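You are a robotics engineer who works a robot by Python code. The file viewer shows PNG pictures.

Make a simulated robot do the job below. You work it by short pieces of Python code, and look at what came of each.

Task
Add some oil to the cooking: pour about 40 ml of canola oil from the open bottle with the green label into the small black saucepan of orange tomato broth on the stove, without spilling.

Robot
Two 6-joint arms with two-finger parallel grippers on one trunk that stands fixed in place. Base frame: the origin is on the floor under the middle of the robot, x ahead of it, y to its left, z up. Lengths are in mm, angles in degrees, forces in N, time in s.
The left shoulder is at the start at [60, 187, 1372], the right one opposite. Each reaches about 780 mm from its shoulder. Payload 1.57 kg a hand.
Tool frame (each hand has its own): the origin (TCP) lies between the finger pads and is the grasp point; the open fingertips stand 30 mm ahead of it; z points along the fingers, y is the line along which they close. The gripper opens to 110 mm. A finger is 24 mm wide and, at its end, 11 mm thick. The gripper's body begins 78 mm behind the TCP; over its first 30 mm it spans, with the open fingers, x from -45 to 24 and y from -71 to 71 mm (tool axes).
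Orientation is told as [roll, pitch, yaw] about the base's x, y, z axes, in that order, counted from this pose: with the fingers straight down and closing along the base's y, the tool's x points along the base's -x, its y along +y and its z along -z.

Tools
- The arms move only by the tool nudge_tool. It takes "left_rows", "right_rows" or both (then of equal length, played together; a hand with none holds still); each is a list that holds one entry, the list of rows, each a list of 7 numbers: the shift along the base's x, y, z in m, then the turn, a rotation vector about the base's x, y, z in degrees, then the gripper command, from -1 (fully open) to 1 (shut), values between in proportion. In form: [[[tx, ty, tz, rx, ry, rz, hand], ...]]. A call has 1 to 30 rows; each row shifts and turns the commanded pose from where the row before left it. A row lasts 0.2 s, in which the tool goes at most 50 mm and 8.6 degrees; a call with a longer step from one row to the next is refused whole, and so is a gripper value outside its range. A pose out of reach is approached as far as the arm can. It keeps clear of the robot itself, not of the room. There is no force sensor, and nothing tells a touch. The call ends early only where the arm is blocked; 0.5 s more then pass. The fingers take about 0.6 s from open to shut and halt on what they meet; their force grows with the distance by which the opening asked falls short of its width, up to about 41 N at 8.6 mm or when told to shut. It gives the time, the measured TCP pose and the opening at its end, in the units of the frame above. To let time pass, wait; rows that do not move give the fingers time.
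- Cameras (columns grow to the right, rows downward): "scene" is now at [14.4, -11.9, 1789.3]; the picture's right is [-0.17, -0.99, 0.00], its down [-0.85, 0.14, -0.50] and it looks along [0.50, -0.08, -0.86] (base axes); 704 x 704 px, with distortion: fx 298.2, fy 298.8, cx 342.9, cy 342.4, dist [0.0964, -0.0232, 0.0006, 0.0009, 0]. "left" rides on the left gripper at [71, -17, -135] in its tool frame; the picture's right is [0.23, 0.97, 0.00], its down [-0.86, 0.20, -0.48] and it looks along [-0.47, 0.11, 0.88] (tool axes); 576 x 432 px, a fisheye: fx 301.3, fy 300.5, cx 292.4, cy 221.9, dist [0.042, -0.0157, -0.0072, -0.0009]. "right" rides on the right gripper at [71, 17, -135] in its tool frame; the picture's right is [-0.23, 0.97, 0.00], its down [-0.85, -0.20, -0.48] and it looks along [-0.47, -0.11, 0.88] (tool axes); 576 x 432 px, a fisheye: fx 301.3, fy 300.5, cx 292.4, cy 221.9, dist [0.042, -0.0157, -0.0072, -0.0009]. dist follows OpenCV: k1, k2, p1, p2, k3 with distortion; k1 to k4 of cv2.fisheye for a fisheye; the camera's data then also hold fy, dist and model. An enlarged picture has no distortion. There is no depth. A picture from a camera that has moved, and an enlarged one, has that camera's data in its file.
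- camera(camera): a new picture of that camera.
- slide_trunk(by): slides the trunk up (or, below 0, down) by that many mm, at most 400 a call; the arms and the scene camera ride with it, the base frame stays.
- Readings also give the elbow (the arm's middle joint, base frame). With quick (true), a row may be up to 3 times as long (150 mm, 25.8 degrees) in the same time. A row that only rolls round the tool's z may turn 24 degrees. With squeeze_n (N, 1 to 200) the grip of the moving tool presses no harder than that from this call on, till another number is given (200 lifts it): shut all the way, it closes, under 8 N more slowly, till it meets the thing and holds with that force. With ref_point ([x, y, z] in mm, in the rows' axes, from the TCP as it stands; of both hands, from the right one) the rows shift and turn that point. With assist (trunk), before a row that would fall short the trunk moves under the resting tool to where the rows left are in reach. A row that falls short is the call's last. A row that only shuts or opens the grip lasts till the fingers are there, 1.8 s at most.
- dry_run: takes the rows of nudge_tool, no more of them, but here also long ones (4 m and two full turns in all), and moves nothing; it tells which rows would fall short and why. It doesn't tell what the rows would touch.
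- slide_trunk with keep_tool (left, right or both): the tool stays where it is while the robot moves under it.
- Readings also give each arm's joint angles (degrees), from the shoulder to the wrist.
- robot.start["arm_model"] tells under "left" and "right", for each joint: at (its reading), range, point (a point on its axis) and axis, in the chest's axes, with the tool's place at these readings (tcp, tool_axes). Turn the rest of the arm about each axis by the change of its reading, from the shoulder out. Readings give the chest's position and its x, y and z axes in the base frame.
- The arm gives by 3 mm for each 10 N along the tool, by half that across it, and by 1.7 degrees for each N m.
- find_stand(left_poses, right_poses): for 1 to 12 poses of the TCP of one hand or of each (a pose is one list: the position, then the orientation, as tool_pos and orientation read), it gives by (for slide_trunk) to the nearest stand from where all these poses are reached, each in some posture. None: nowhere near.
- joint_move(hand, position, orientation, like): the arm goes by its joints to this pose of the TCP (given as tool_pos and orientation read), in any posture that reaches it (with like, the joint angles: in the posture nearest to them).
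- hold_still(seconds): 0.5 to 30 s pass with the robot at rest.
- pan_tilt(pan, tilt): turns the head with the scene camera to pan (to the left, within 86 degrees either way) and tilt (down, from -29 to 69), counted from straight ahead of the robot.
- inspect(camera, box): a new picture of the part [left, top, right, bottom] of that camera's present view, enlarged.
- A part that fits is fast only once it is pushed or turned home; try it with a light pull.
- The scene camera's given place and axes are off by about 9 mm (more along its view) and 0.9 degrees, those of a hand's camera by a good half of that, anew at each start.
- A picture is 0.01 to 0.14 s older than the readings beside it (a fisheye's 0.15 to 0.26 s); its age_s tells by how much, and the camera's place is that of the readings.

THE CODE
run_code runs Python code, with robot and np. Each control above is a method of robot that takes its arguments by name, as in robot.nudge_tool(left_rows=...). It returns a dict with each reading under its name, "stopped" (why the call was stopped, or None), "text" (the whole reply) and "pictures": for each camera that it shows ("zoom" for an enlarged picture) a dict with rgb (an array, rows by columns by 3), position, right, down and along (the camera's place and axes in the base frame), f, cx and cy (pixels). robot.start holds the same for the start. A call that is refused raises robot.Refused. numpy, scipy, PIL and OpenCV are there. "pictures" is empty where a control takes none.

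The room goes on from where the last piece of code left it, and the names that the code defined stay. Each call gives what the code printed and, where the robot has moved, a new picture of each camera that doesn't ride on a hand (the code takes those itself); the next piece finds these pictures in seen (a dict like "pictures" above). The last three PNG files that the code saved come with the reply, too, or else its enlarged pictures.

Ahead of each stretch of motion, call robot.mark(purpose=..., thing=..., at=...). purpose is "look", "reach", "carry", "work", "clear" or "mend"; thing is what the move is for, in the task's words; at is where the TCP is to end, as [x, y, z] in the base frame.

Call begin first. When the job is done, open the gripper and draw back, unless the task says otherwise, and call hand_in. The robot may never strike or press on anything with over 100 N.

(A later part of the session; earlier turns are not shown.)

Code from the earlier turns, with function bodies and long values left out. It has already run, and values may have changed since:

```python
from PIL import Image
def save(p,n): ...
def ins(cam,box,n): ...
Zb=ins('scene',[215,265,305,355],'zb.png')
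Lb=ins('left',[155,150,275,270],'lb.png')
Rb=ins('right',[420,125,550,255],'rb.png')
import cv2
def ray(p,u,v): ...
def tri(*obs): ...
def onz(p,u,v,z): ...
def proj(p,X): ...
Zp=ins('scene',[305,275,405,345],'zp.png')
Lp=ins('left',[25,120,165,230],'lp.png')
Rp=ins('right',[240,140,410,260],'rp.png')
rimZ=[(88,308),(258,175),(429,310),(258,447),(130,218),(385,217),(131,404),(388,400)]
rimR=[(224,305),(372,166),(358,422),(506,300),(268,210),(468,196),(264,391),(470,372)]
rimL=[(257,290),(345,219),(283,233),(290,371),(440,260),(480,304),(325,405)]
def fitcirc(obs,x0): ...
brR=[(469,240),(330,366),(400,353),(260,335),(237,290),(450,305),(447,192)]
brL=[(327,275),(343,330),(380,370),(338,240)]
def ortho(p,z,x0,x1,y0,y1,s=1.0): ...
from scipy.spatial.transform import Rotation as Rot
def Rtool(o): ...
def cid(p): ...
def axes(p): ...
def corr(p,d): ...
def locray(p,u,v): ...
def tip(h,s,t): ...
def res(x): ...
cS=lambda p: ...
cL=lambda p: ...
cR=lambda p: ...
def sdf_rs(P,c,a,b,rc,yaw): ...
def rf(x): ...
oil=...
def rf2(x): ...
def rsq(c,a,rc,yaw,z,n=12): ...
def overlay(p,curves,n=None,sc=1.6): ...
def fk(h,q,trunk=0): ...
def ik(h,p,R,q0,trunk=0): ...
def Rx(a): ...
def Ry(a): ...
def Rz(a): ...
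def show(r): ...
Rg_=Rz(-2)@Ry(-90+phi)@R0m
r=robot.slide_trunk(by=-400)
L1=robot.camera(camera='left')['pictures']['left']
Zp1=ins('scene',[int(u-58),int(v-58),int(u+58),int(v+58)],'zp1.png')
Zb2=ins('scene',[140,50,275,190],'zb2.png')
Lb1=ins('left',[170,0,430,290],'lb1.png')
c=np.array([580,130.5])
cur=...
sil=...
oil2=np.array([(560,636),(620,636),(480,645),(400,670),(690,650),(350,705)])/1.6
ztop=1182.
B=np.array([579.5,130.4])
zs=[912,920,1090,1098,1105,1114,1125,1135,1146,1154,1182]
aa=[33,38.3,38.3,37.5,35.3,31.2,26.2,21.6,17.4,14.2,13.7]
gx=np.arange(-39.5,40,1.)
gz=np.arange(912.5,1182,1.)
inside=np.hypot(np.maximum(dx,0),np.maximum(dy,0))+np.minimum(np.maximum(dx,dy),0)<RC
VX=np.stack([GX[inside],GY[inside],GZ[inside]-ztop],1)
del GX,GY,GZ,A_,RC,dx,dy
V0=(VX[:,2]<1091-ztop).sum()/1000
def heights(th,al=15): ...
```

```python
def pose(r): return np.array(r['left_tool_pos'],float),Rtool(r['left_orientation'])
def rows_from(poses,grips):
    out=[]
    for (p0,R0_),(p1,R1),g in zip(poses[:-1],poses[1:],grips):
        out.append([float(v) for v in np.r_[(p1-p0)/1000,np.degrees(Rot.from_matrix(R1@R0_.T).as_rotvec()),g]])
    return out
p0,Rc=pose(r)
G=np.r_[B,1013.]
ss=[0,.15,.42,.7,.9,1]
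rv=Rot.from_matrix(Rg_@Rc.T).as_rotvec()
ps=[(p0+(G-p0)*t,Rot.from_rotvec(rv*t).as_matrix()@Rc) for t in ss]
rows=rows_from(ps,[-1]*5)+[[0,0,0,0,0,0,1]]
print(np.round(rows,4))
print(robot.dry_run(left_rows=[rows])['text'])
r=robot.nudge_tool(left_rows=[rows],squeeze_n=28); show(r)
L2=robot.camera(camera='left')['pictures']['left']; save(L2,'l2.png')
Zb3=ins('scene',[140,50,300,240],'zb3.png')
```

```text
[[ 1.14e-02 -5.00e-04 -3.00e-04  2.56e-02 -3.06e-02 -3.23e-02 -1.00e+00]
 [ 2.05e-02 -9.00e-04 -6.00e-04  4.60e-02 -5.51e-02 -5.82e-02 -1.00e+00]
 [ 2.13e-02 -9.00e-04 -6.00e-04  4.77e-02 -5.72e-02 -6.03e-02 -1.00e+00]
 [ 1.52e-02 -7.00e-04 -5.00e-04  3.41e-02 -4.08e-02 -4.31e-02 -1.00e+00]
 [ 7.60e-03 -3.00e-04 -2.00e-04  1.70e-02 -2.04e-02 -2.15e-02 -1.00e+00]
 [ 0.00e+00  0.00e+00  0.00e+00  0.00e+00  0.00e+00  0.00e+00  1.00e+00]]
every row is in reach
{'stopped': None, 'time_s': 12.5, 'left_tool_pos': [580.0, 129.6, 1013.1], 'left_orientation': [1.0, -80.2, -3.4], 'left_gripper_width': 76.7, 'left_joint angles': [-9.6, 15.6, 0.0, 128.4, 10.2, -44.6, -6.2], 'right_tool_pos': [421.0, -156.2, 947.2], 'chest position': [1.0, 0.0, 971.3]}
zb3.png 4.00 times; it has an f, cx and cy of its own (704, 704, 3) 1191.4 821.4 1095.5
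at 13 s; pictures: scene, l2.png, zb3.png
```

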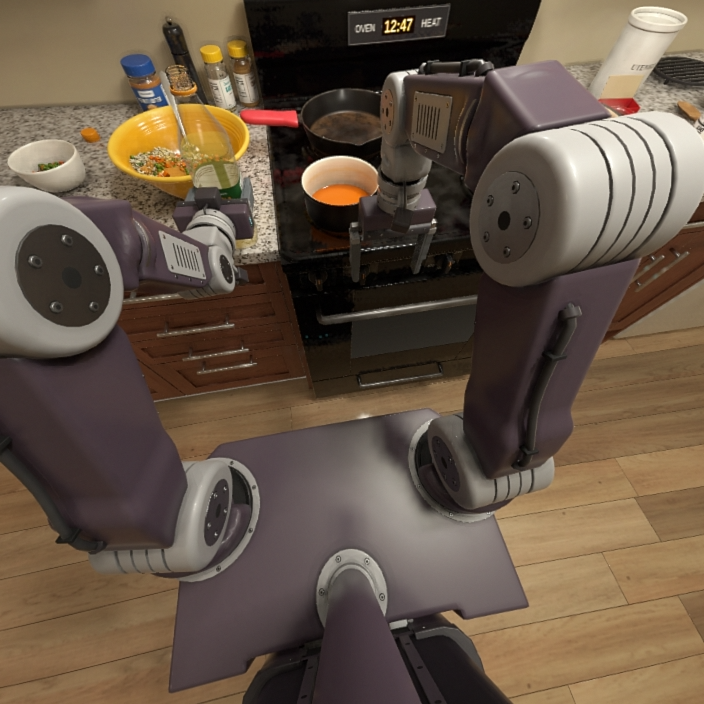

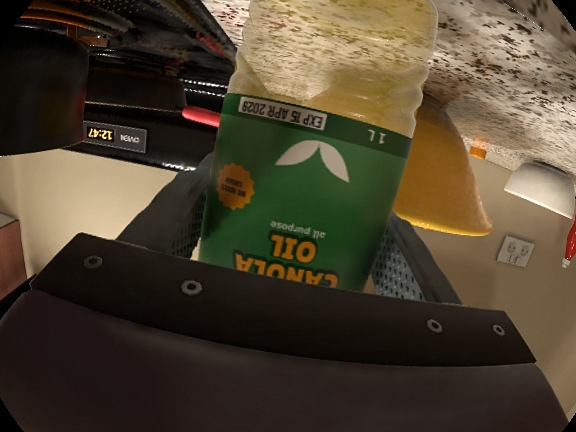

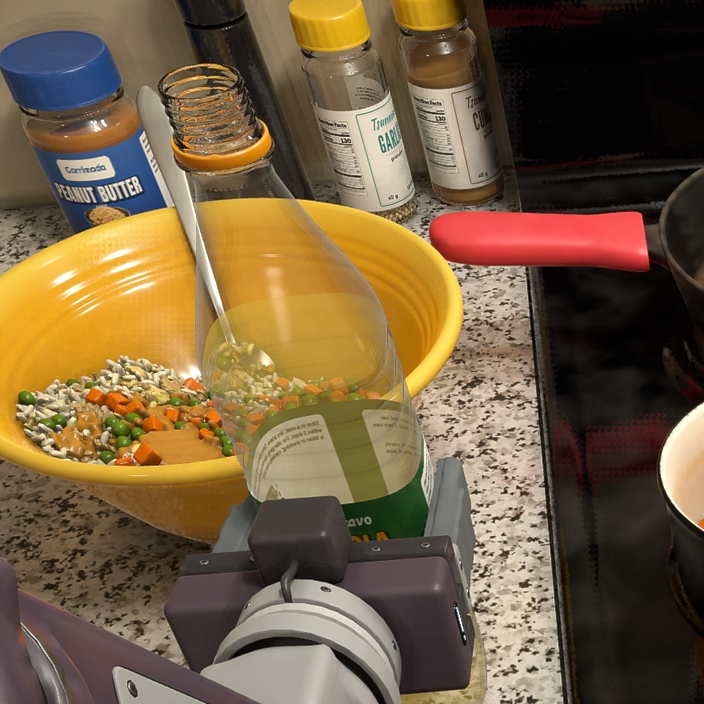

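```python
Gm,Rgm=pose(r); rgrasp=r
PAN=np.array([593,-94.3]); ZR=1007.6
# bottle surface samples relative to grasp (upright, base axes)
SP=[]
for z in np.r_[910,np.arange(915,1183,6.),1182]:
    a=np.interp(z,zs,aa)+1.3
    if 1154<z<1164: a=19.5
    SP.append(rsq(B,a,a*np.interp(z,[1090,1150],[0.68,1]),-1.5,z,8))
SP=np.vstack(SP)-Gm
mouth_rel=np.r_[B,ztop]-Gm
HP=np.array([[x,y,z] for x in(-12,12) for y in(-60,-49,49,60) for z in(-70,-30,0,30)]+[[x,y,z] for x in(-45,24) for y in(-71,0,71) for z in(-78,-108,-140)]+[[100,-17+y,z] for y in(-25,25) for z in(-125,-170)])
def Rbot(th,psi=6,al=15): return Rz(psi)@Rx(th)@Rz(-al)
def lip_of(P,Rb_):
    a=Rb_[:,2]; dn=-np.array([0,0,1.])+a*a[2]; dn/=max(np.linalg.norm(dn),1e-9)
    return P+Rb_@mouth_rel+15*dn
def pourpose(th):
    lip=np.array([588,np.interp(th,[60,70,76],[-72,-79,-80]),np.interp(th,[60,68,72,76,80],[1092,1074,1066,1060,1056])])
    Rb_=Rbot(th); return lip-lip_of(np.zeros(3),Rb_),Rb_
def clear(P,Rb_):
    W=np.vstack([SP@Rb_.T+P,HP@(Rb_@Rgm).T+P])
    rp=np.hypot(*(W[:,:2]-PAN).T); dp=np.hypot(rp-77,np.maximum(W[:,2]-ZR,0))
    rb=np.hypot(*(W[:,:2]-[766.5,216.6]).T); db=np.hypot(np.maximum(rb-np.interp(W[:,2],[910,995,1011],[70,132,143]),0),np.maximum(W[:,2]-1014,0))
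    return dp.min().round(),db.min().round(),(W[W[:,0]>470,2].min()-910).round()
from scipy.interpolate import PchipInterpolator as PC
P68=pourpose(68)[0];P60=pourpose(60)[0]; print(P60.round(),P68.round(),pourpose(78)[0].round())
tk=[0,.1,.22,.45,.78,1]
thk=[0,0,4,28,60,68]
Pk=[Gm,Gm+[-1,0,16],Gm+[-4,-5,36],[573,104,1046],P60,P68]
def carry(t):
    th=float(PC(tk,thk)(t)); w=np.clip(th/60,0,1)
    return PC(tk,np.array(Pk,float))(t),Rbot(th,6*w,15*w),th
N=22; path=[carry(t) for t in np.linspace(0,1,N+1)]
q=np.array(r['left_joint angles'])
for P,Rb_,th in path+[(*pourpose(t),t) for t in (72,76,78,80)]:
    q,e=ik('left',P,Rb_@Rgm,q,-400); print(round(th,1),P.round(),lip_of(P,Rb_).round(),clear(P,Rb_),q.round())
rows=rows_from([(P,Rb_@Rgm) for P,Rb_,th in path],[1]*N)
print(robot.dry_run(left_rows=[rows+rows_from([(lambda a:(a[0],a[1]@Rgm))(pourpose(t)) for t in (68,72,76,80,84)],[1]*4)])['text'])
```

```text
[ 572.   81. 1020.] [ 571.   83. 1024.] [ 571.   87. 1037.]
0.0 [ 580.  130. 1013.] [ 580.  130. 1182.] (np.float64(86.0), np.float64(13.0), np.float64(0.0)) [-10.  15.   0. 128.  10. -44.  -6.]
0.0 [ 580.  130. 1020.] [ 579.  130. 1189.] (np.float64(86.0), np.float64(18.0), np.float64(7.0)) [-10.  14.   0. 128.  11. -43.  -7.]
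0.0 [ 579.  130. 1028.] [ 579.  130. 1197.] (np.float64(86.0), np.float64(17.0), np.float64(15.0)) [-10.  13.   0. 127.  11. -41.  -7.]
0.5 [ 578.  129. 1036.] [ 578.  113. 1205.] (np.float64(86.0), np.float64(19.0), np.float64(23.0)) [-10.  12.   0. 127.  12. -39.  -9.]
2.2 [ 577.  127. 1046.] [ 577.  106. 1214.] (np.float64(86.0), np.float64(23.0), np.float64(31.0)) [-10.  10.   0. 126.  13. -37. -12.]
4.4 [ 576.  124. 1049.] [ 576.   97. 1216.] (np.float64(84.0), np.float64(24.0), np.float64(34.0)) [-11.  10.   0. 126.  15. -36. -15.]
7.8 [ 575.  121. 1049.] [ 575.   84. 1214.] (np.float64(81.0), np.float64(25.0), np.float64(32.0)) [-12.   9.   0. 126.  16. -36. -20.]
12.5 [ 574.  117. 1048.] [ 575.   66. 1210.] (np.float64(78.0), np.float64(26.0), np.float64(30.0)) [-13.   9.   0. 125.  19. -35. -26.]
18.0 [ 574.  112. 1048.] [ 575.   47. 1204.] (np.float64(73.0), np.float64(27.0), np.float64(29.0)) [-14.   9.   0. 125.  22. -34. -34.]
23.5 [ 573.  108. 1047.] [ 576.   27. 1196.] (np.float64(68.0), np.float64(28.0), np.float64(28.0)) [-15.   9.   0. 124.  25. -33. -42.]
28.5 [ 573.  104. 1046.] [ 577.   11. 1188.] (np.float64(64.0), np.float64(28.0), np.float64(29.0)) [-16.   9.   0. 123.  29. -32. -50.]
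33.3 [ 573.  100. 1044.] [ 579.   -5. 1177.] (np.float64(61.0), np.float64(29.0), np.float64(28.0)) [-17.  10.   0. 123.  33. -32. -59.]
38.3 [ 573.   95. 1040.] [ 580.  -20. 1163.] (np.float64(59.0), np.float64(30.0), np.float64(27.0)) [-19.  10.   0. 122.  38. -32. -67.]
43.4 [ 573.   91. 1035.] [ 582.  -35. 1148.] (np.float64(57.0), np.float64(31.0), np.float64(25.0)) [-20.  11.   0. 121.  43. -32. -76.]
48.3 [ 573.   87. 1030.] [ 584.  -48. 1131.] (np.float64(45.0), np.float64(33.0), np.float64(24.0)) [-22.  12.   0. 120.  48. -32. -85.]
52.8 [ 572.   84. 1025.] [ 585.  -59. 1116.] (np.float64(34.0), np.float64(34.0), np.float64(24.0)) [-23.  13.   0. 119.  53. -32. -93.]
56.6 [ 572.   82. 1021.] [ 587.  -67. 1103.] (np.float64(25.0), np.float64(35.0), np.float64(25.0)) [ -24.   13.    0.  118.   57.  -33. -100.]
59.6 [ 572.   81. 1020.] [ 588.  -72. 1093.] (np.float64(19.0), np.float64(34.0), np.float64(27.0)) [ -25.   14.    0.  117.   61.  -33. -106.]
61.9 [ 572.   81. 1020.] [ 588.  -74. 1087.] (np.float64(16.0), np.float64(33.0), np.float64(29.0)) [ -25.   14.    0.  117.   62.  -34. -110.]
64.0 [ 572.   81. 1020.] [ 588.  -76. 1081.] (np.float64(14.0), np.float64(32.0), np.float64(32.0)) [ -26.   14.    0.  116.   64.  -35. -113.]
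65.8 [ 572.   81. 1021.] [ 588.  -78. 1077.] (np.float64(12.0), np.float64(31.0), np.float64(35.0)) [ -26.   14.    0.  116.   65.  -35. -115.]
67.2 [ 572.   82. 1022.] [ 588.  -78. 1074.] (np.float64(12.0), np.float64(29.0), np.float64(38.0)) [ -26.   14.    0.  116.   66.  -36. -117.]
68.0 [ 571.   83. 1024.] [ 588.  -78. 1074.] (np.float64(14.0), np.float64(27.0), np.float64(41.0)) [ -26.   14.    0.  116.   67.  -36. -119.]
72 [ 571.   85. 1027.] [ 588.  -79. 1066.] (np.float64(12.0), np.float64(24.0), np.float64(49.0)) [ -27.   14.    0.  115.   70.  -37. -125.]
76 [ 571.   86. 1033.] [ 588.  -80. 1060.] (np.float64(13.0), np.float64(24.0), np.float64(55.0)) [ -27.   14.    0.  114.   72.  -39. -132.]
78 [ 571.   87. 1037.] [ 588.  -80. 1058.] (np.float64(14.0), np.float64(25.0), np.float64(59.0)) [ -28.   14.    0.  113.   74.  -39. -135.]
80 [ 571.   88. 1041.] [ 588.  -80. 1056.] (np.float64(15.0), np.float64(28.0), np.float64(63.0)) [ -28.   14.    0.  113.   75.  -40. -138.]
every row is in reach
at 13 s; pictures: scene
```

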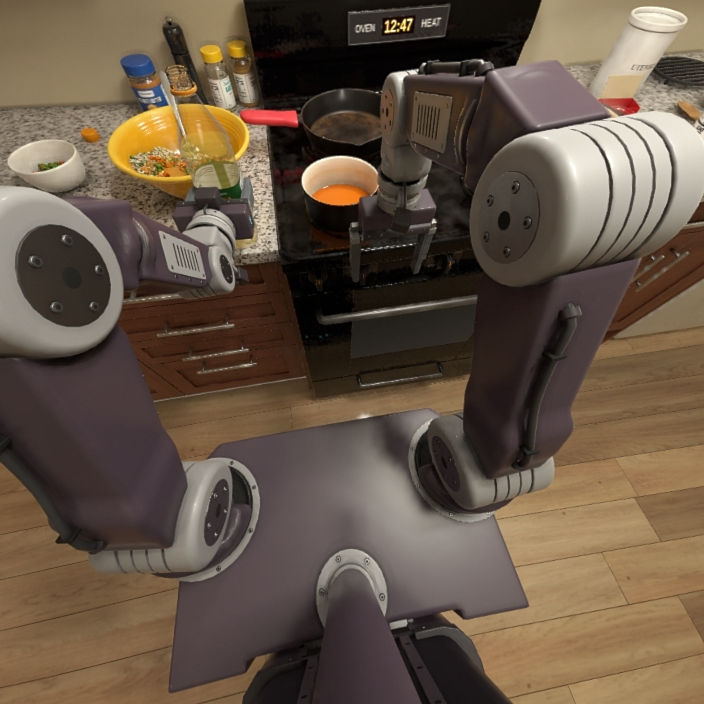

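```python
def pourpose(th):
    lip=np.array([588,np.interp(th,[60,70,76],[-72,-79,-80]),np.interp(th,[60,66,72,76,80,84],[1108,1091,1075,1066,1061,1059])])
    Rb_=Rbot(th); return lip-lip_of(np.zeros(3),Rb_),Rb_
Pe=pourpose(66)[0];P60=pourpose(60)[0]
tk=[0,.1,.22,.47,.82,1]; thk=[0,0,4,28,60,66]
Pk=[Gm,Gm+[-1,0,15],Gm+[-4,-5,32],[573,104,1046],P60,Pe]
N=22; path=[carry(t) for t in np.linspace(0,1,N+1)]
print(np.min([clear(P,Rb_) for P,Rb_,th in path[4:]],0),[clear(*pourpose(t)) for t in (72,76,80)])
rows=rows_from([(P,Rb_@Rgm) for P,Rb_,th in path],[1]*N)
PBOX=[285,125,395,235]
Zp_pre=ins('scene',PBOX,'zp_pre.png')
robot.mark(purpose='carry',thing='open bottle of canola oil, to the small black saucepan',at=[float(v) for v in Pe])
r=robot.nudge_tool(left_rows=[rows]); show(r)
def state(r):
    P,R=pose(r); Rb_=R@Rgm.T; return round(float(np.degrees(np.arccos(Rb_[2,2]))),2),lip_of(P,Rb_).round(1),P
print(state(r),Pe)
L3=robot.camera(camera='left')['pictures']['left']; save(L3,'l3.png')
Zc=ins('scene',[190,100,390,250],'zc.png')
Zp2=ins('scene',PBOX,'zp2.png')
```

```text
[25. 23. 27.] [(np.float64(20.0), np.float64(24.0), np.float64(58.0)), (np.float64(18.0), np.float64(25.0), np.float64(61.0)), (np.float64(20.0), np.float64(30.0), np.float64(68.0))]
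zp_pre.png 6.50 times; it has an f, cx and cy of its own (704, 704, 3) 1937.0 370.7 1372.5
{'stopped': None, 'time_s': 17.3, 'left_tool_pos': [571.7, 82.6, 1033.9], 'left_orientation': [68.9, -20.8, -74.1], 'left_gripper_width': 76.7, 'left_joint angles': [-25.7, 12.6, 0.0, 115.0, 67.9, -34.4, -119.0], 'right_tool_pos': [421.3, -156.2, 947.0], 'chest position': [2.2, -0.2, 972.3]}
(65.81, array([ 588. ,  -76.4, 1090.3]), array([ 571.7,   82.6, 1033.9])) [ 571.54650347   82.9841084  1035.18120765]
zc.png 3.61 times; it has an f, cx and cy of its own (704, 704, 3) 1075.1 536.0 929.1
zp2.png 6.50 times; it has an f, cx and cy of its own (704, 704, 3) 1937.0 370.7 1372.5
at 17 s; pictures: scene, l3.png, zc.png, zp2.png
```

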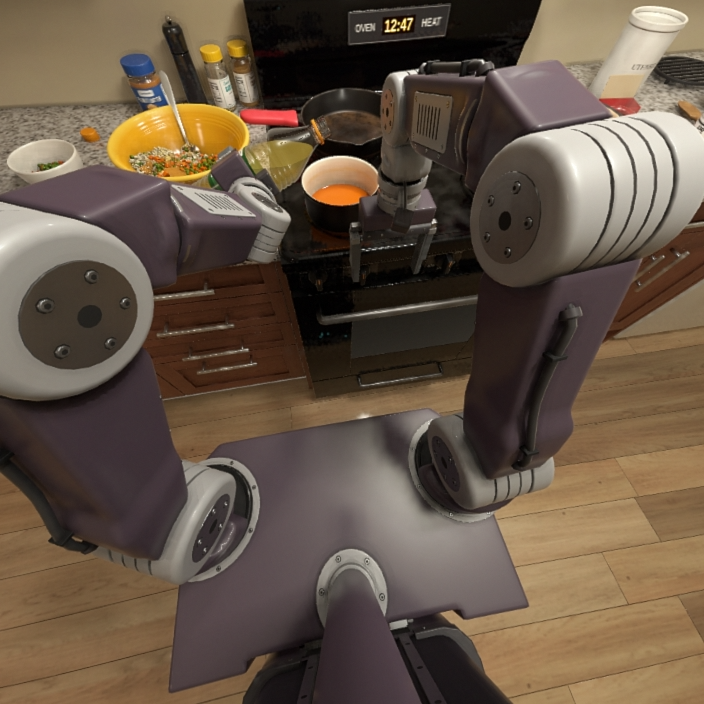

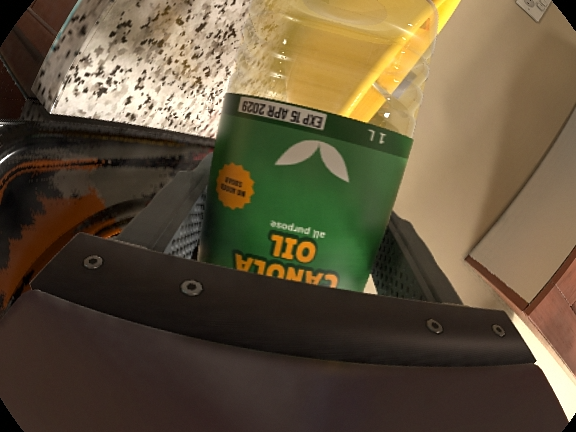

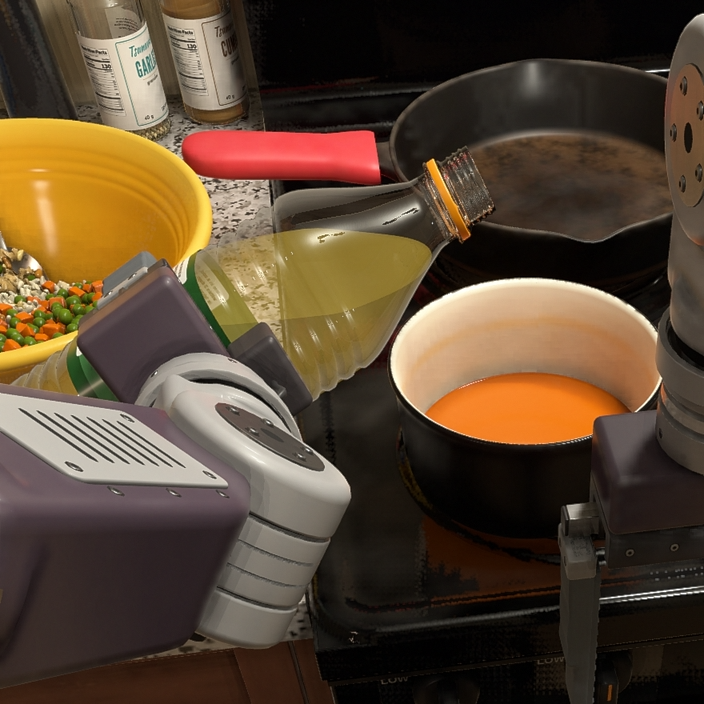

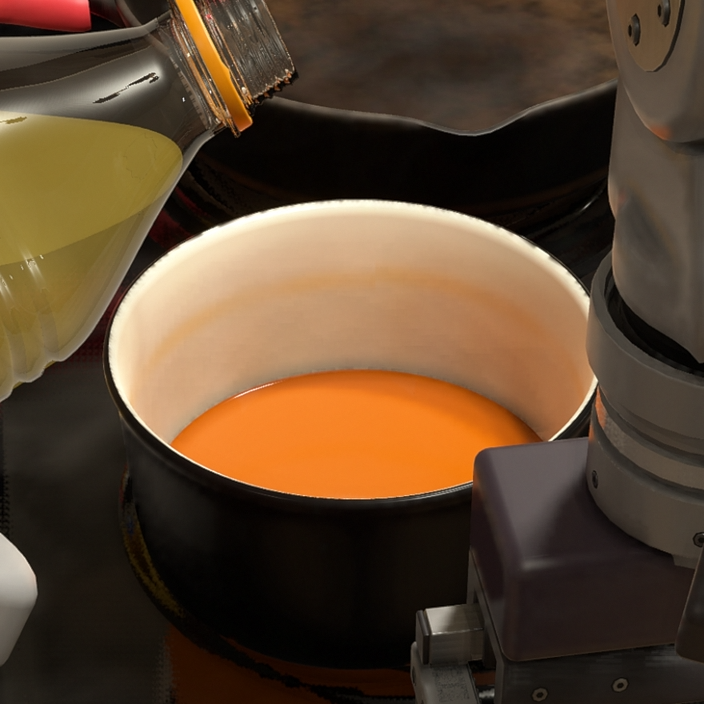

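```python
def surf_outline(r,V):
    P,R=pose(r); Rb_=R@Rgm.T
    W=(VX+np.r_[B,ztop]-Gm)@Rb_.T+P
    zl=np.partition(W[:,2],int(V*1000))[int(V*1000)]
    pts=W[np.abs(W[:,2]-zl)<0.5][:,:2].astype(np.float32); H=cv2.convexHull(pts)[:,0]
    return np.c_[H,np.full(len(H),zl)],zl
def mouthring(r,z=ztop,rad=15.5):
    P,R=pose(r); return (rsq(B,rad,rad,0,z)-Gm)@(R@Rgm.T).T+P
o,zl=surf_outline(r,V0); print(zl)
cur=[(o,(0,255,255)),(mouthring(r),(255,0,255)),(mouthring(r,1159,18),(255,0,255)),(rsq(PAN,76,76,0,ZR),(255,0,0)),(rsq(PAN,69.6,69.6,0,952.5),(0,0,255))]
Zd=ins('scene',[225,100,345,200],'zd.png')
overlay(cS(Zd),cur,'a.png',1.5); overlay(cS(Zp2),cur,'b.png',1.5)
im=Zp2['rgb'].astype(float)
for u in (360,420):
    print(im[194:214,u-2:u+3].mean(1).round().tolist()); print(im[362:382,u-2:u+3].mean(1).round().tolist())
```

```text
1072.2779993824777
zd.png 6.04 times; it has an f, cx and cy of its own (704, 704, 3) 1802.6 691.9 1466.4
[[11.0, 6.0, 2.0], [11.0, 6.0, 1.0], [13.0, 7.0, 3.0], [8.0, 2.0, 0.0], [29.0, 23.0, 16.0], [114.0, 108.0, 95.0], [222.0, 216.0, 196.0], [247.0, 241.0, 218.0], [253.0, 248.0, 225.0], [254.0, 252.0, 229.0], [254.0, 251.0, 227.0], [253.0, 248.0, 222.0], [250.0, 244.0, 215.0], [246.0, 238.0, 207.0], [247.0, 237.0, 204.0], [245.0, 233.0, 199.0], [242.0, 228.0, 193.0], [242.0, 224.0, 188.0], [238.0, 216.0, 179.0], [234.0, 209.0, 173.0]]
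[[155.0, 123.0, 96.0], [153.0, 122.0, 96.0], [150.0, 121.0, 95.0], [147.0, 119.0, 93.0], [145.0, 119.0, 93.0], [148.0, 120.0, 93.0], [158.0, 118.0, 87.0], [162.0, 100.0, 60.0], [165.0, 84.0, 33.0], [172.0, 81.0, 18.0], [177.0, 82.0, 13.0], [183.0, 85.0, 14.0], [187.0, 88.0, 16.0], [191.0, 91.0, 20.0], [193.0, 92.0, 22.0], [194.0, 93.0, 24.0], [196.0, 95.0, 26.0], [200.0, 97.0, 27.0], [204.0, 100.0, 29.0], [208.0, 103.0, 31.0]]
[[6.0, 3.0, 1.0], [6.0, 3.0, 1.0], [7.0, 4.0, 2.0], [7.0, 3.0, 2.0], [8.0, 3.0, 1.0], [9.0, 4.0, 2.0], [10.0, 3.0, 2.0], [10.0, 3.0, 1.0], [7.0, 1.0, 0.0], [37.0, 29.0, 20.0], [118.0, 111.0, 93.0], [220.0, 212.0, 187.0], [246.0, 238.0, 210.0], [250.0, 243.0, 214.0], [252.0, 246.0, 216.0], [251.0, 244.0, 214.0], [251.0, 242.0, 211.0], [249.0, 239.0, 206.0], [246.0, 234.0, 200.0], [244.0, 230.0, 196.0]]
[[162.0, 120.0, 87.0], [160.0, 119.0, 88.0], [158.0, 118.0, 88.0], [155.0, 117.0, 87.0], [152.0, 116.0, 87.0], [150.0, 115.0, 87.0], [145.0, 112.0, 84.0], [143.0, 111.0, 84.0], [141.0, 110.0, 84.0], [139.0, 109.0, 84.0], [133.0, 105.0, 81.0], [134.0, 104.0, 79.0], [143.0, 102.0, 71.0], [151.0, 89.0, 45.0], [159.0, 78.0, 19.0], [168.0, 77.0, 8.0], [175.0, 81.0, 8.0], [181.0, 85.0, 10.0], [185.0, 87.0, 13.0], [189.0, 90.0, 16.0]]
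at 17 s; pictures: zd.png, a.png, b.png
```

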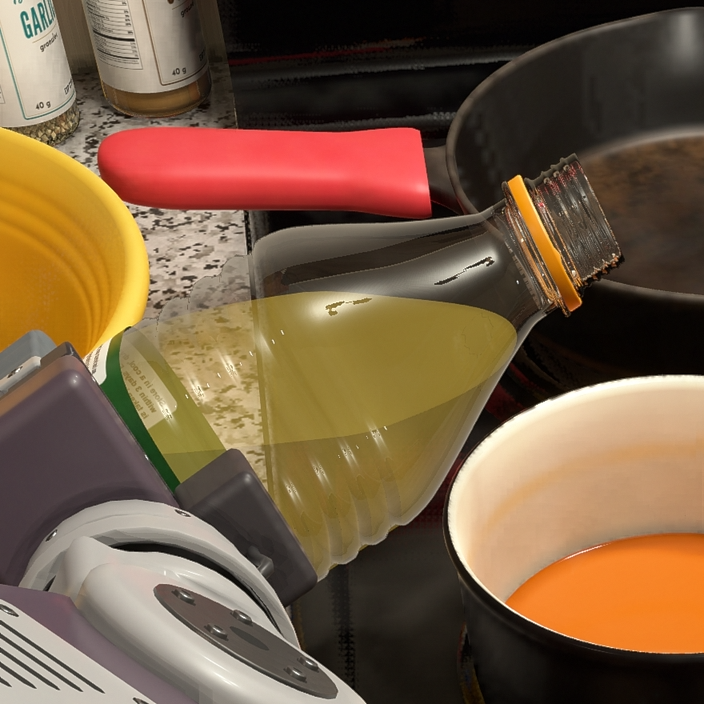

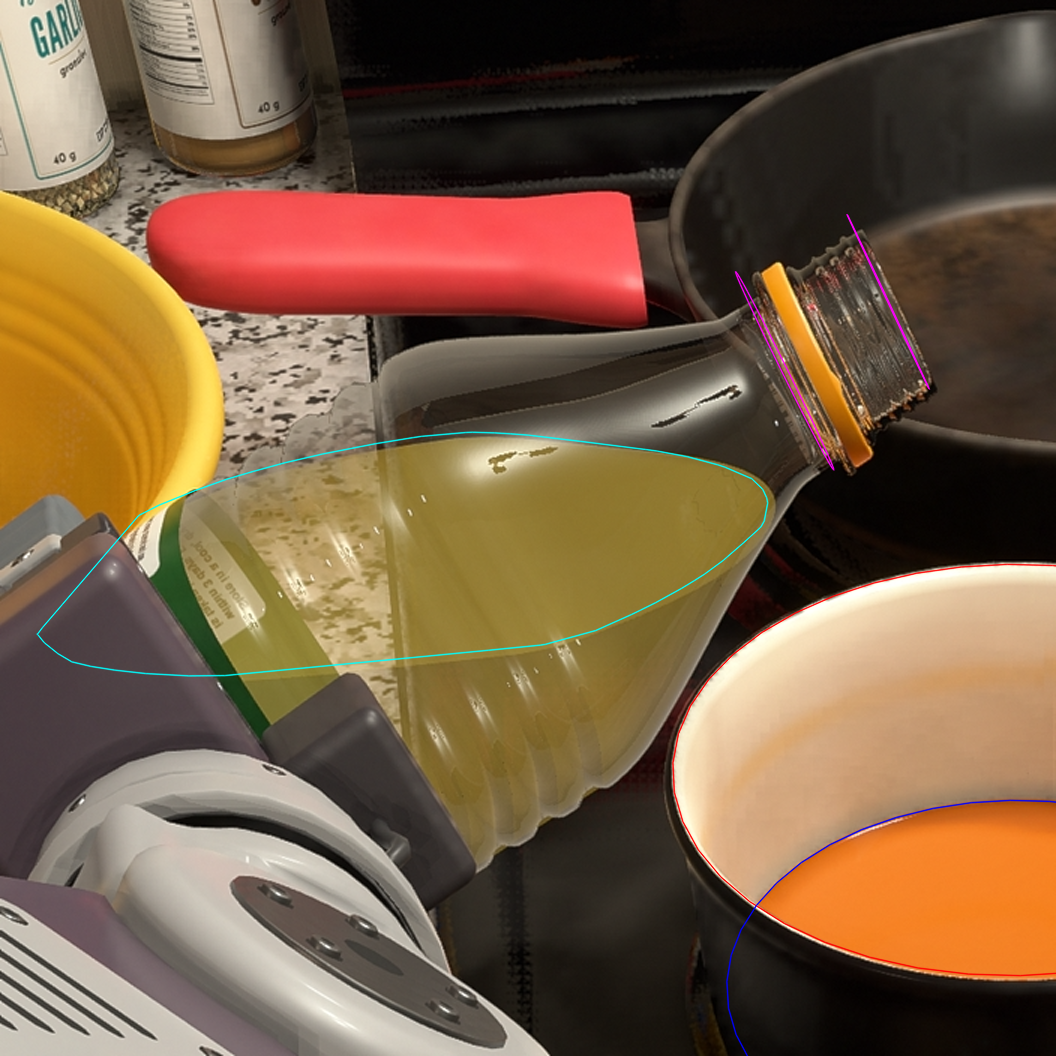

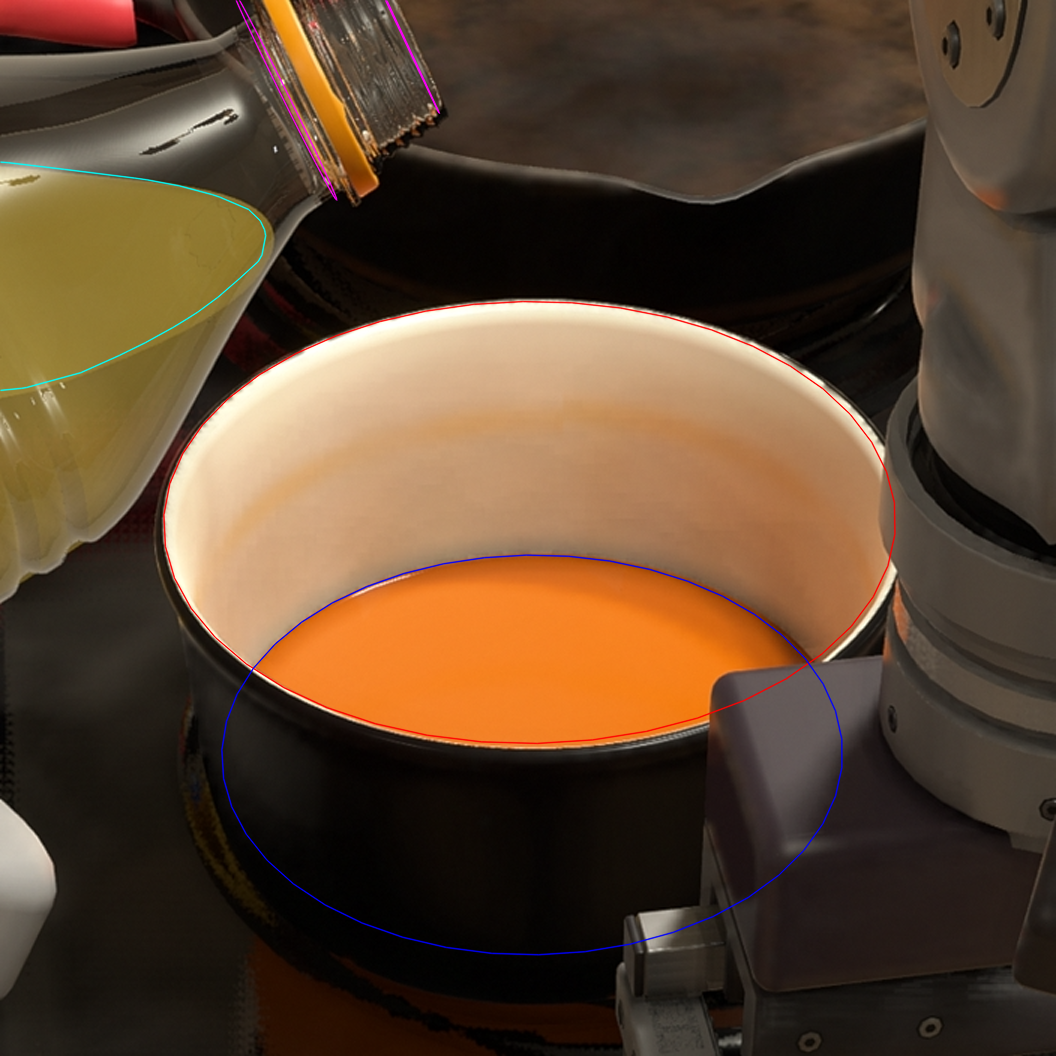

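```python
import time
def rays(p,u,v):
    d=((u-p['cx'])/p['f'])[:,None]*p['right']+((v-p['cy'])/p['f'])[:,None]*p['down']+p['along']; return np.array(p['position']),d
def hitwall(p,u,v,r0,z0,k):
    o,d=rays(p,u,v); z=np.full(len(u),z0)
    for _ in range(3):
        rad=r0+k*(z-z0); oo=o[:2]-PAN; a=(d[:,:2]**2).sum(1); b=d[:,:2]@oo; t=(-b+np.sqrt(b*b-a*(oo@oo-rad**2)))/a; z=o[2]+t*d[:,2]
    return z
def arc(p,rad,z,cols):
    a=np.radians(np.linspace(-80,60,80)); uv=proj(p,np.c_[PAN[0]+rad*np.cos(a),PAN[1]+rad*np.sin(a),np.full(80,z)]); i=np.argsort(uv[:,0]); return np.interp(cols,uv[i,0],uv[i,1])
COLS=np.r_[np.arange(280,470,2)].astype(float)
def gauge(p,detail=False):
    p=cS(p); im=cv2.blur(p['rgb'].astype(np.float32),(3,1)); ci=COLS.astype(int)
    def edge(F,v0,up,dn):
        out=[]
        for u,v in zip(ci,np.round(v0).astype(int)):
            g=np.diff(F[v-up:v+dn,u]); g=np.convolve(g,[1,2,1],'same'); i=int(np.argmax(g[2:-2]))+2; w=np.maximum(g[i-2:i+3],0)+1e-9
            out.append(v-up+0.5+(w@np.arange(i-2,i+3))/w.sum())
        return np.array(out)
    vr=edge(im[...,1],arc(p,76,ZR,COLS),9,9)
    vb=edge(-im[...,2]/(im[...,0]+1),arc(p,69.6,952.5,COLS),22,9)
    zr=hitwall(p,COLS,vr,76,ZR,0); zb=hitwall(p,COLS,vb,69.6,952.5,0.07)
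    return (zr,zb,vr,vb) if detail else (zr,zb)
def tmean(x):
    x=np.sort(x); n=len(x); return x[n//4:n-n//4].mean()
gs=[gauge(p) for p in (Zp_pre,Zp2)]
zr0=np.mean([g[0] for g in gs],0); zb0=np.mean([g[1] for g in gs],0)
AREA=np.pi*69.7**2/1000
def vol(p):
    zr,zb=gauge(p); return round(float((tmean(zb-zb0)-tmean(zr-zr0))*AREA),1)
t=time.time(); print(vol(Zp_pre),vol(Zp2),time.time()-t, tmean(zr0),tmean(zb0),zb0.std())
thc=66.
def tilt_rows(ths):
    global thc
    ps=[(lambda a:(a[0],a[1]@Rgm))(pourpose(t)) for t in [thc]+list(ths)]; thc=ths[-1]
    return rows_from(ps,[1]*len(ths))
robot.mark(purpose='work',thing='pour about 40 ml of canola oil into the small black saucepan',at=[float(v) for v in pourpose(78)[0]])
r=robot.nudge_tool(left_rows=[tilt_rows([67,68.8,70.6,72.2,73.4,74.2])]); show(r); print(state(r))
Zp3=ins('scene',PBOX,'zp3.png'); print(vol(Zp3))
Zd=ins('scene',[280,110,350,180],'zd.png')
o,zl=surf_outline(r,V0); print(zl)
overlay(cS(Zd),[(o,(0,255,255)),(mouthring(r),(255,0,255))],'a.png',1.3)
```

```text
-0.0 0.0 0.02764272689819336 1008.0137982862054 952.7140448880539 0.22741306732390199
{'stopped': None, 'time_s': 18.8, 'left_tool_pos': [572.4, 86.3, 1037.6], 'left_orientation': [70.6, -12.6, -74.6], 'left_gripper_width': 76.7, 'left_joint angles': [-27.2, 13.4, 0.0, 113.7, 71.9, -37.9, -129.9], 'right_tool_pos': [421.4, -156.2, 947.0], 'chest position': [2.2, -0.2, 972.3]}
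(74.17, array([ 589.1,  -79.2, 1070.1]), array([ 572.4,   86.3, 1037.6]))
zp3.png 6.50 times; it has an f, cx and cy of its own (704, 704, 3) 1937.0 370.7 1372.5
-0.0
zd.png 10.33 times; it has an f, cx and cy of its own (704, 704, 3) 3081.0 633.0 2313.5
1068.1860743821203
at 19 s; pictures: scene, zp3.png, zd.png, a.png
```

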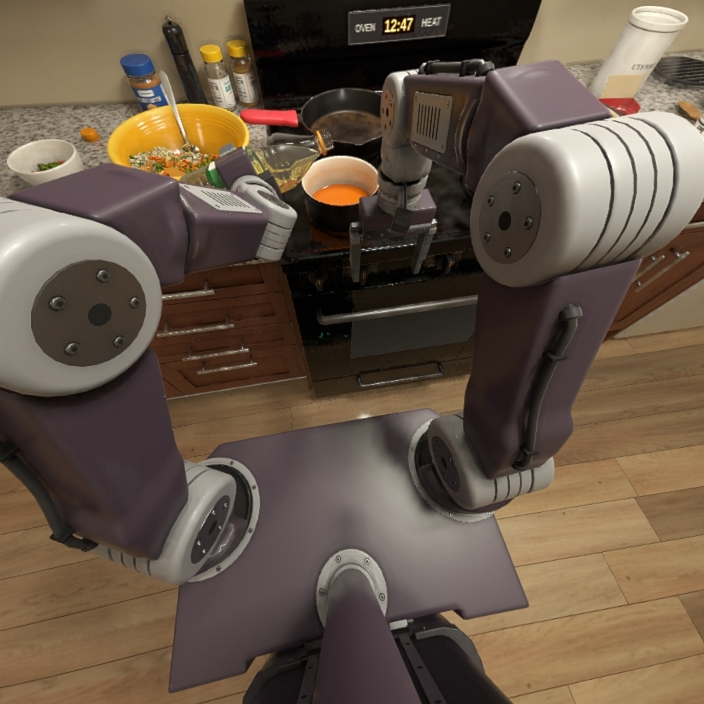

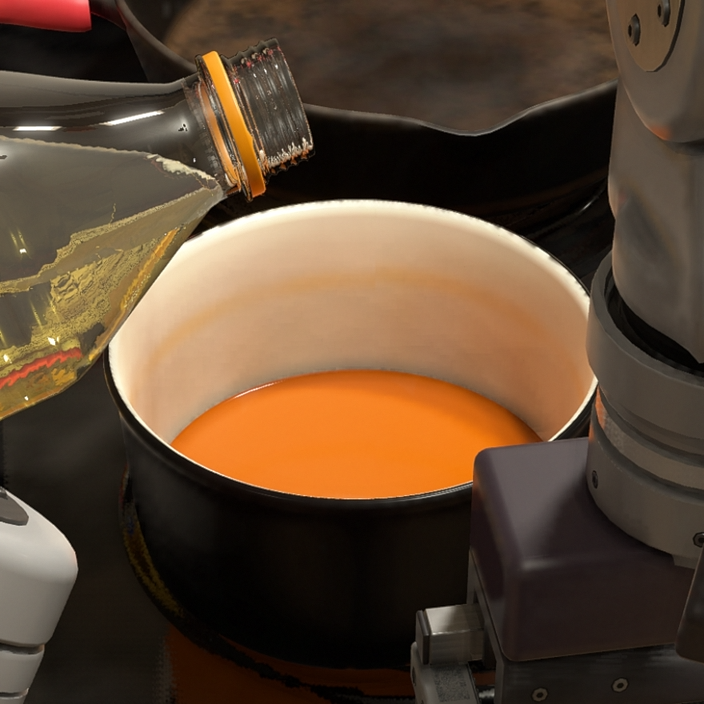

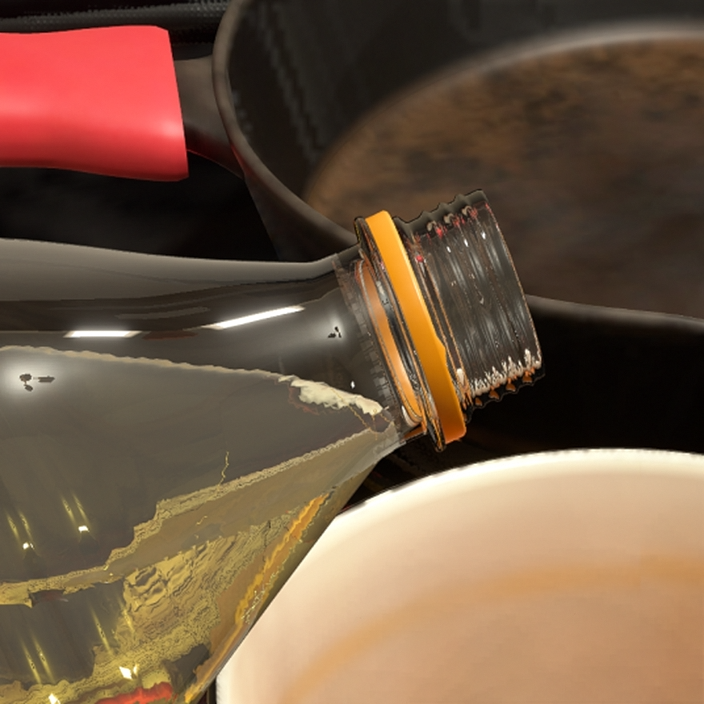

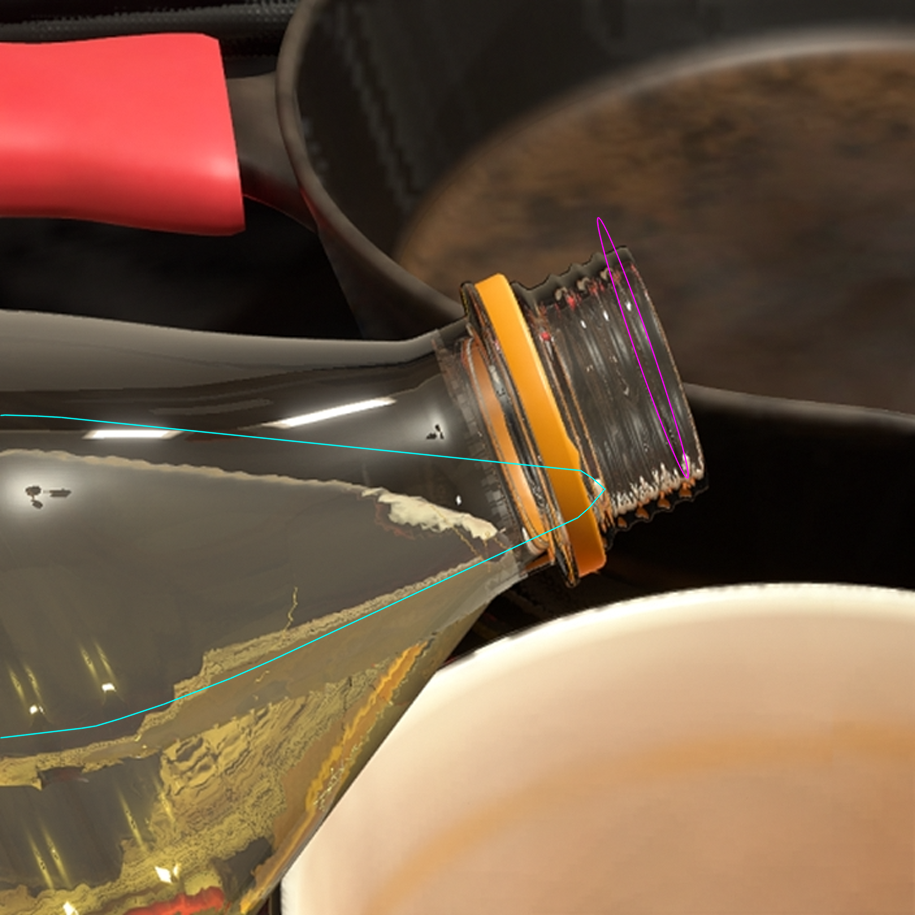

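```python
def snap():
    a=robot.inspect(camera='scene',box=PBOX); p=a['pictures']['zoom']; return a,p
log=[]
def crop(p): return p['rgb'][60:520,150:560]
def sheet(ps,n,cols=3):
    ims=[crop(p) for p in ps]
    while len(ims)%cols: ims.append(np.zeros_like(ims[0]))
    Image.fromarray(np.vstack([np.hstack(ims[i:i+cols]) for i in range(0,len(ims),cols)])).save(n)
r=robot.nudge_tool(left_rows=[tilt_rows([75.0,75.8,76.4,76.8])]); print(r['time_s'],state(r))
ps=[]
for i in range(3):
    a,p=snap(); ps.append(p); print(a.get('time_s'),p['age_s'],vol(p))
print(a.keys())
sheet(ps,'s.png'); save(p,'p.png')
```

```text
20.6 (76.66, array([ 587.8,  -81.4, 1064.6]), array([ 571.6,   85.4, 1039.4]))
None 0.123 -0.1
None 0.129 -0.1
None 0.129 -0.1
dict_keys(['stopped', 'text', '6.50 times; it has an f, cx and cy of its own', 'pictures'])
at 21 s; pictures: scene, s.png, p.png
```

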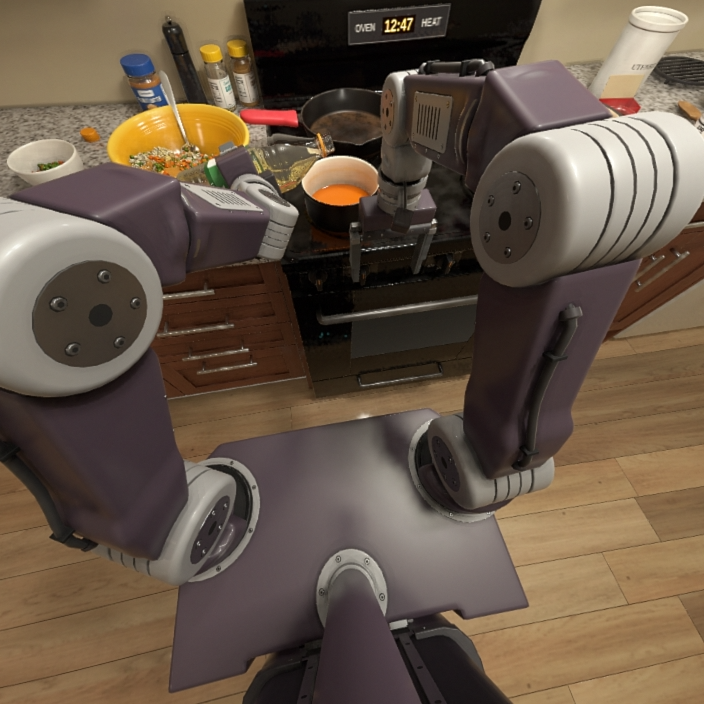

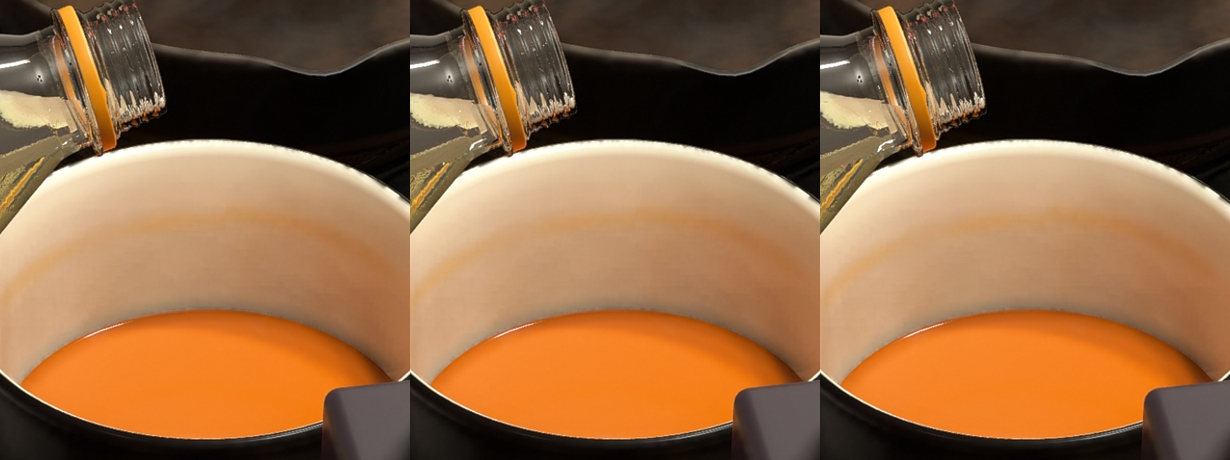

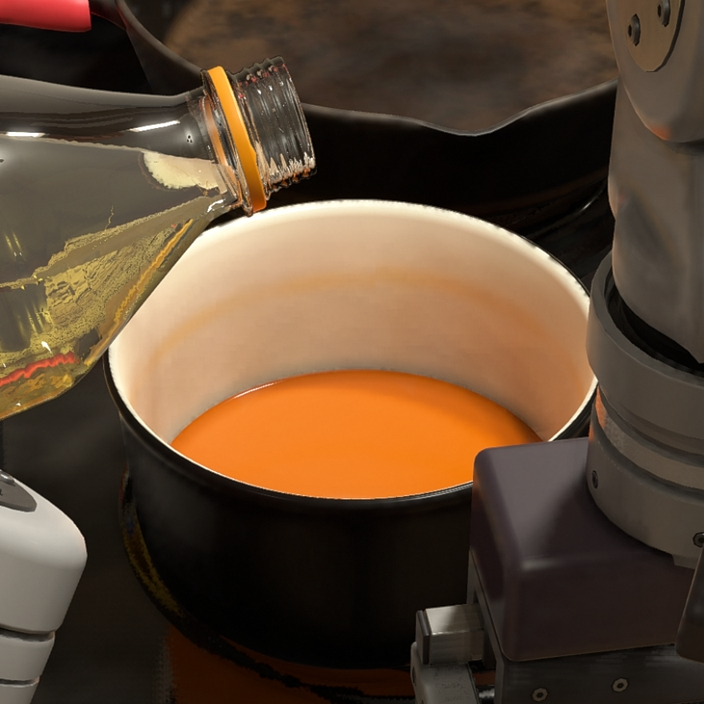

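```python
Zd=ins('scene',[295,120,345,170],'zd.png')
Ze=ins('scene',[225,110,345,200],'ze.png')
a=robot.camera(camera='scene'); print(a['text'][:200])
```

```text
zd.png 14.48 times; it has an f, cx and cy of its own (704, 704, 3) 4317.2 675.2 3104.5
ze.png 6.04 times; it has an f, cx and cy of its own (704, 704, 3) 1802.6 691.9 1439.7
taken
at 21 s; pictures: zd.png, ze.png
```

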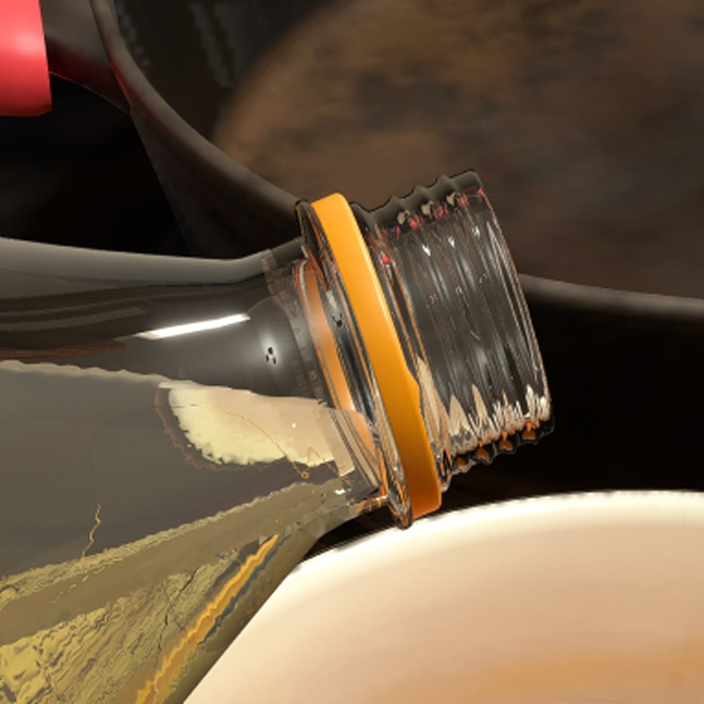

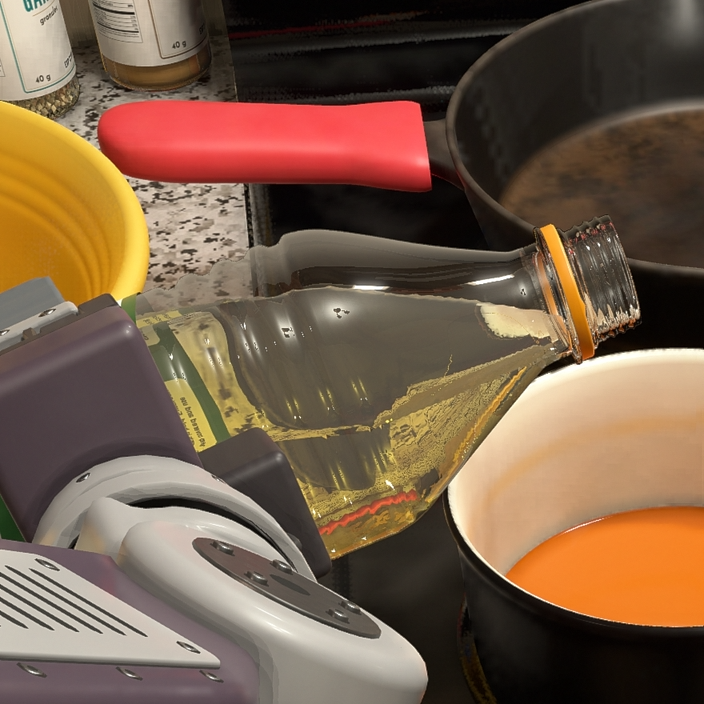

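```python
BASE=p['rgb'].astype(np.float32)
def stream(p):
    d=np.abs(p['rgb'][250:350,240:420].astype(np.float32)-BASE[250:350,240:420]).sum(2)
    d=cv2.blur(d,(1,9)); d=d-np.median(d,axis=1,keepdims=True)
    return round(float(np.median(d.max(1))),1), round(float(np.median((d>25).sum(1))),1), int(np.median(d.argmax(1)))+240
print([stream(x) for x in ps])
ps=[]; found=False
for ths in ([77.4,77.9,78.2],[78.6,78.9],[79.3,79.6]):
    r=robot.nudge_tool(left_rows=[tilt_rows(ths)]); print(r['time_s'],state(r))
    for i in range(2):
        a,p=snap(); ps.append(p); s_=stream(p); v=vol(p); print('  ',s_,v)
        if s_[0]>22 or v>1.5: found=True; break
    if found: break
sheet(ps[-6:],'s.png'); save(p,'p.png')
```

```text
[(1.7, 0.0, 304), (1.7, 0.0, 312), (0.0, 0.0, 240)]
22.0 (78.13, array([ 590.3,  -79.5, 1062.7]), array([ 573.7,   87.9, 1041.7]))
   (2.4, 0.0, 308) 0.0
   (6.1, 0.0, 325) -30.0
23.4 (78.98, array([ 589.4,  -81.2, 1061. ]), array([ 572.3,   86.4, 1042.6]))
   (30.0, 2.0, 332) -31.8
at 23 s; pictures: scene, s.png, p.png
```

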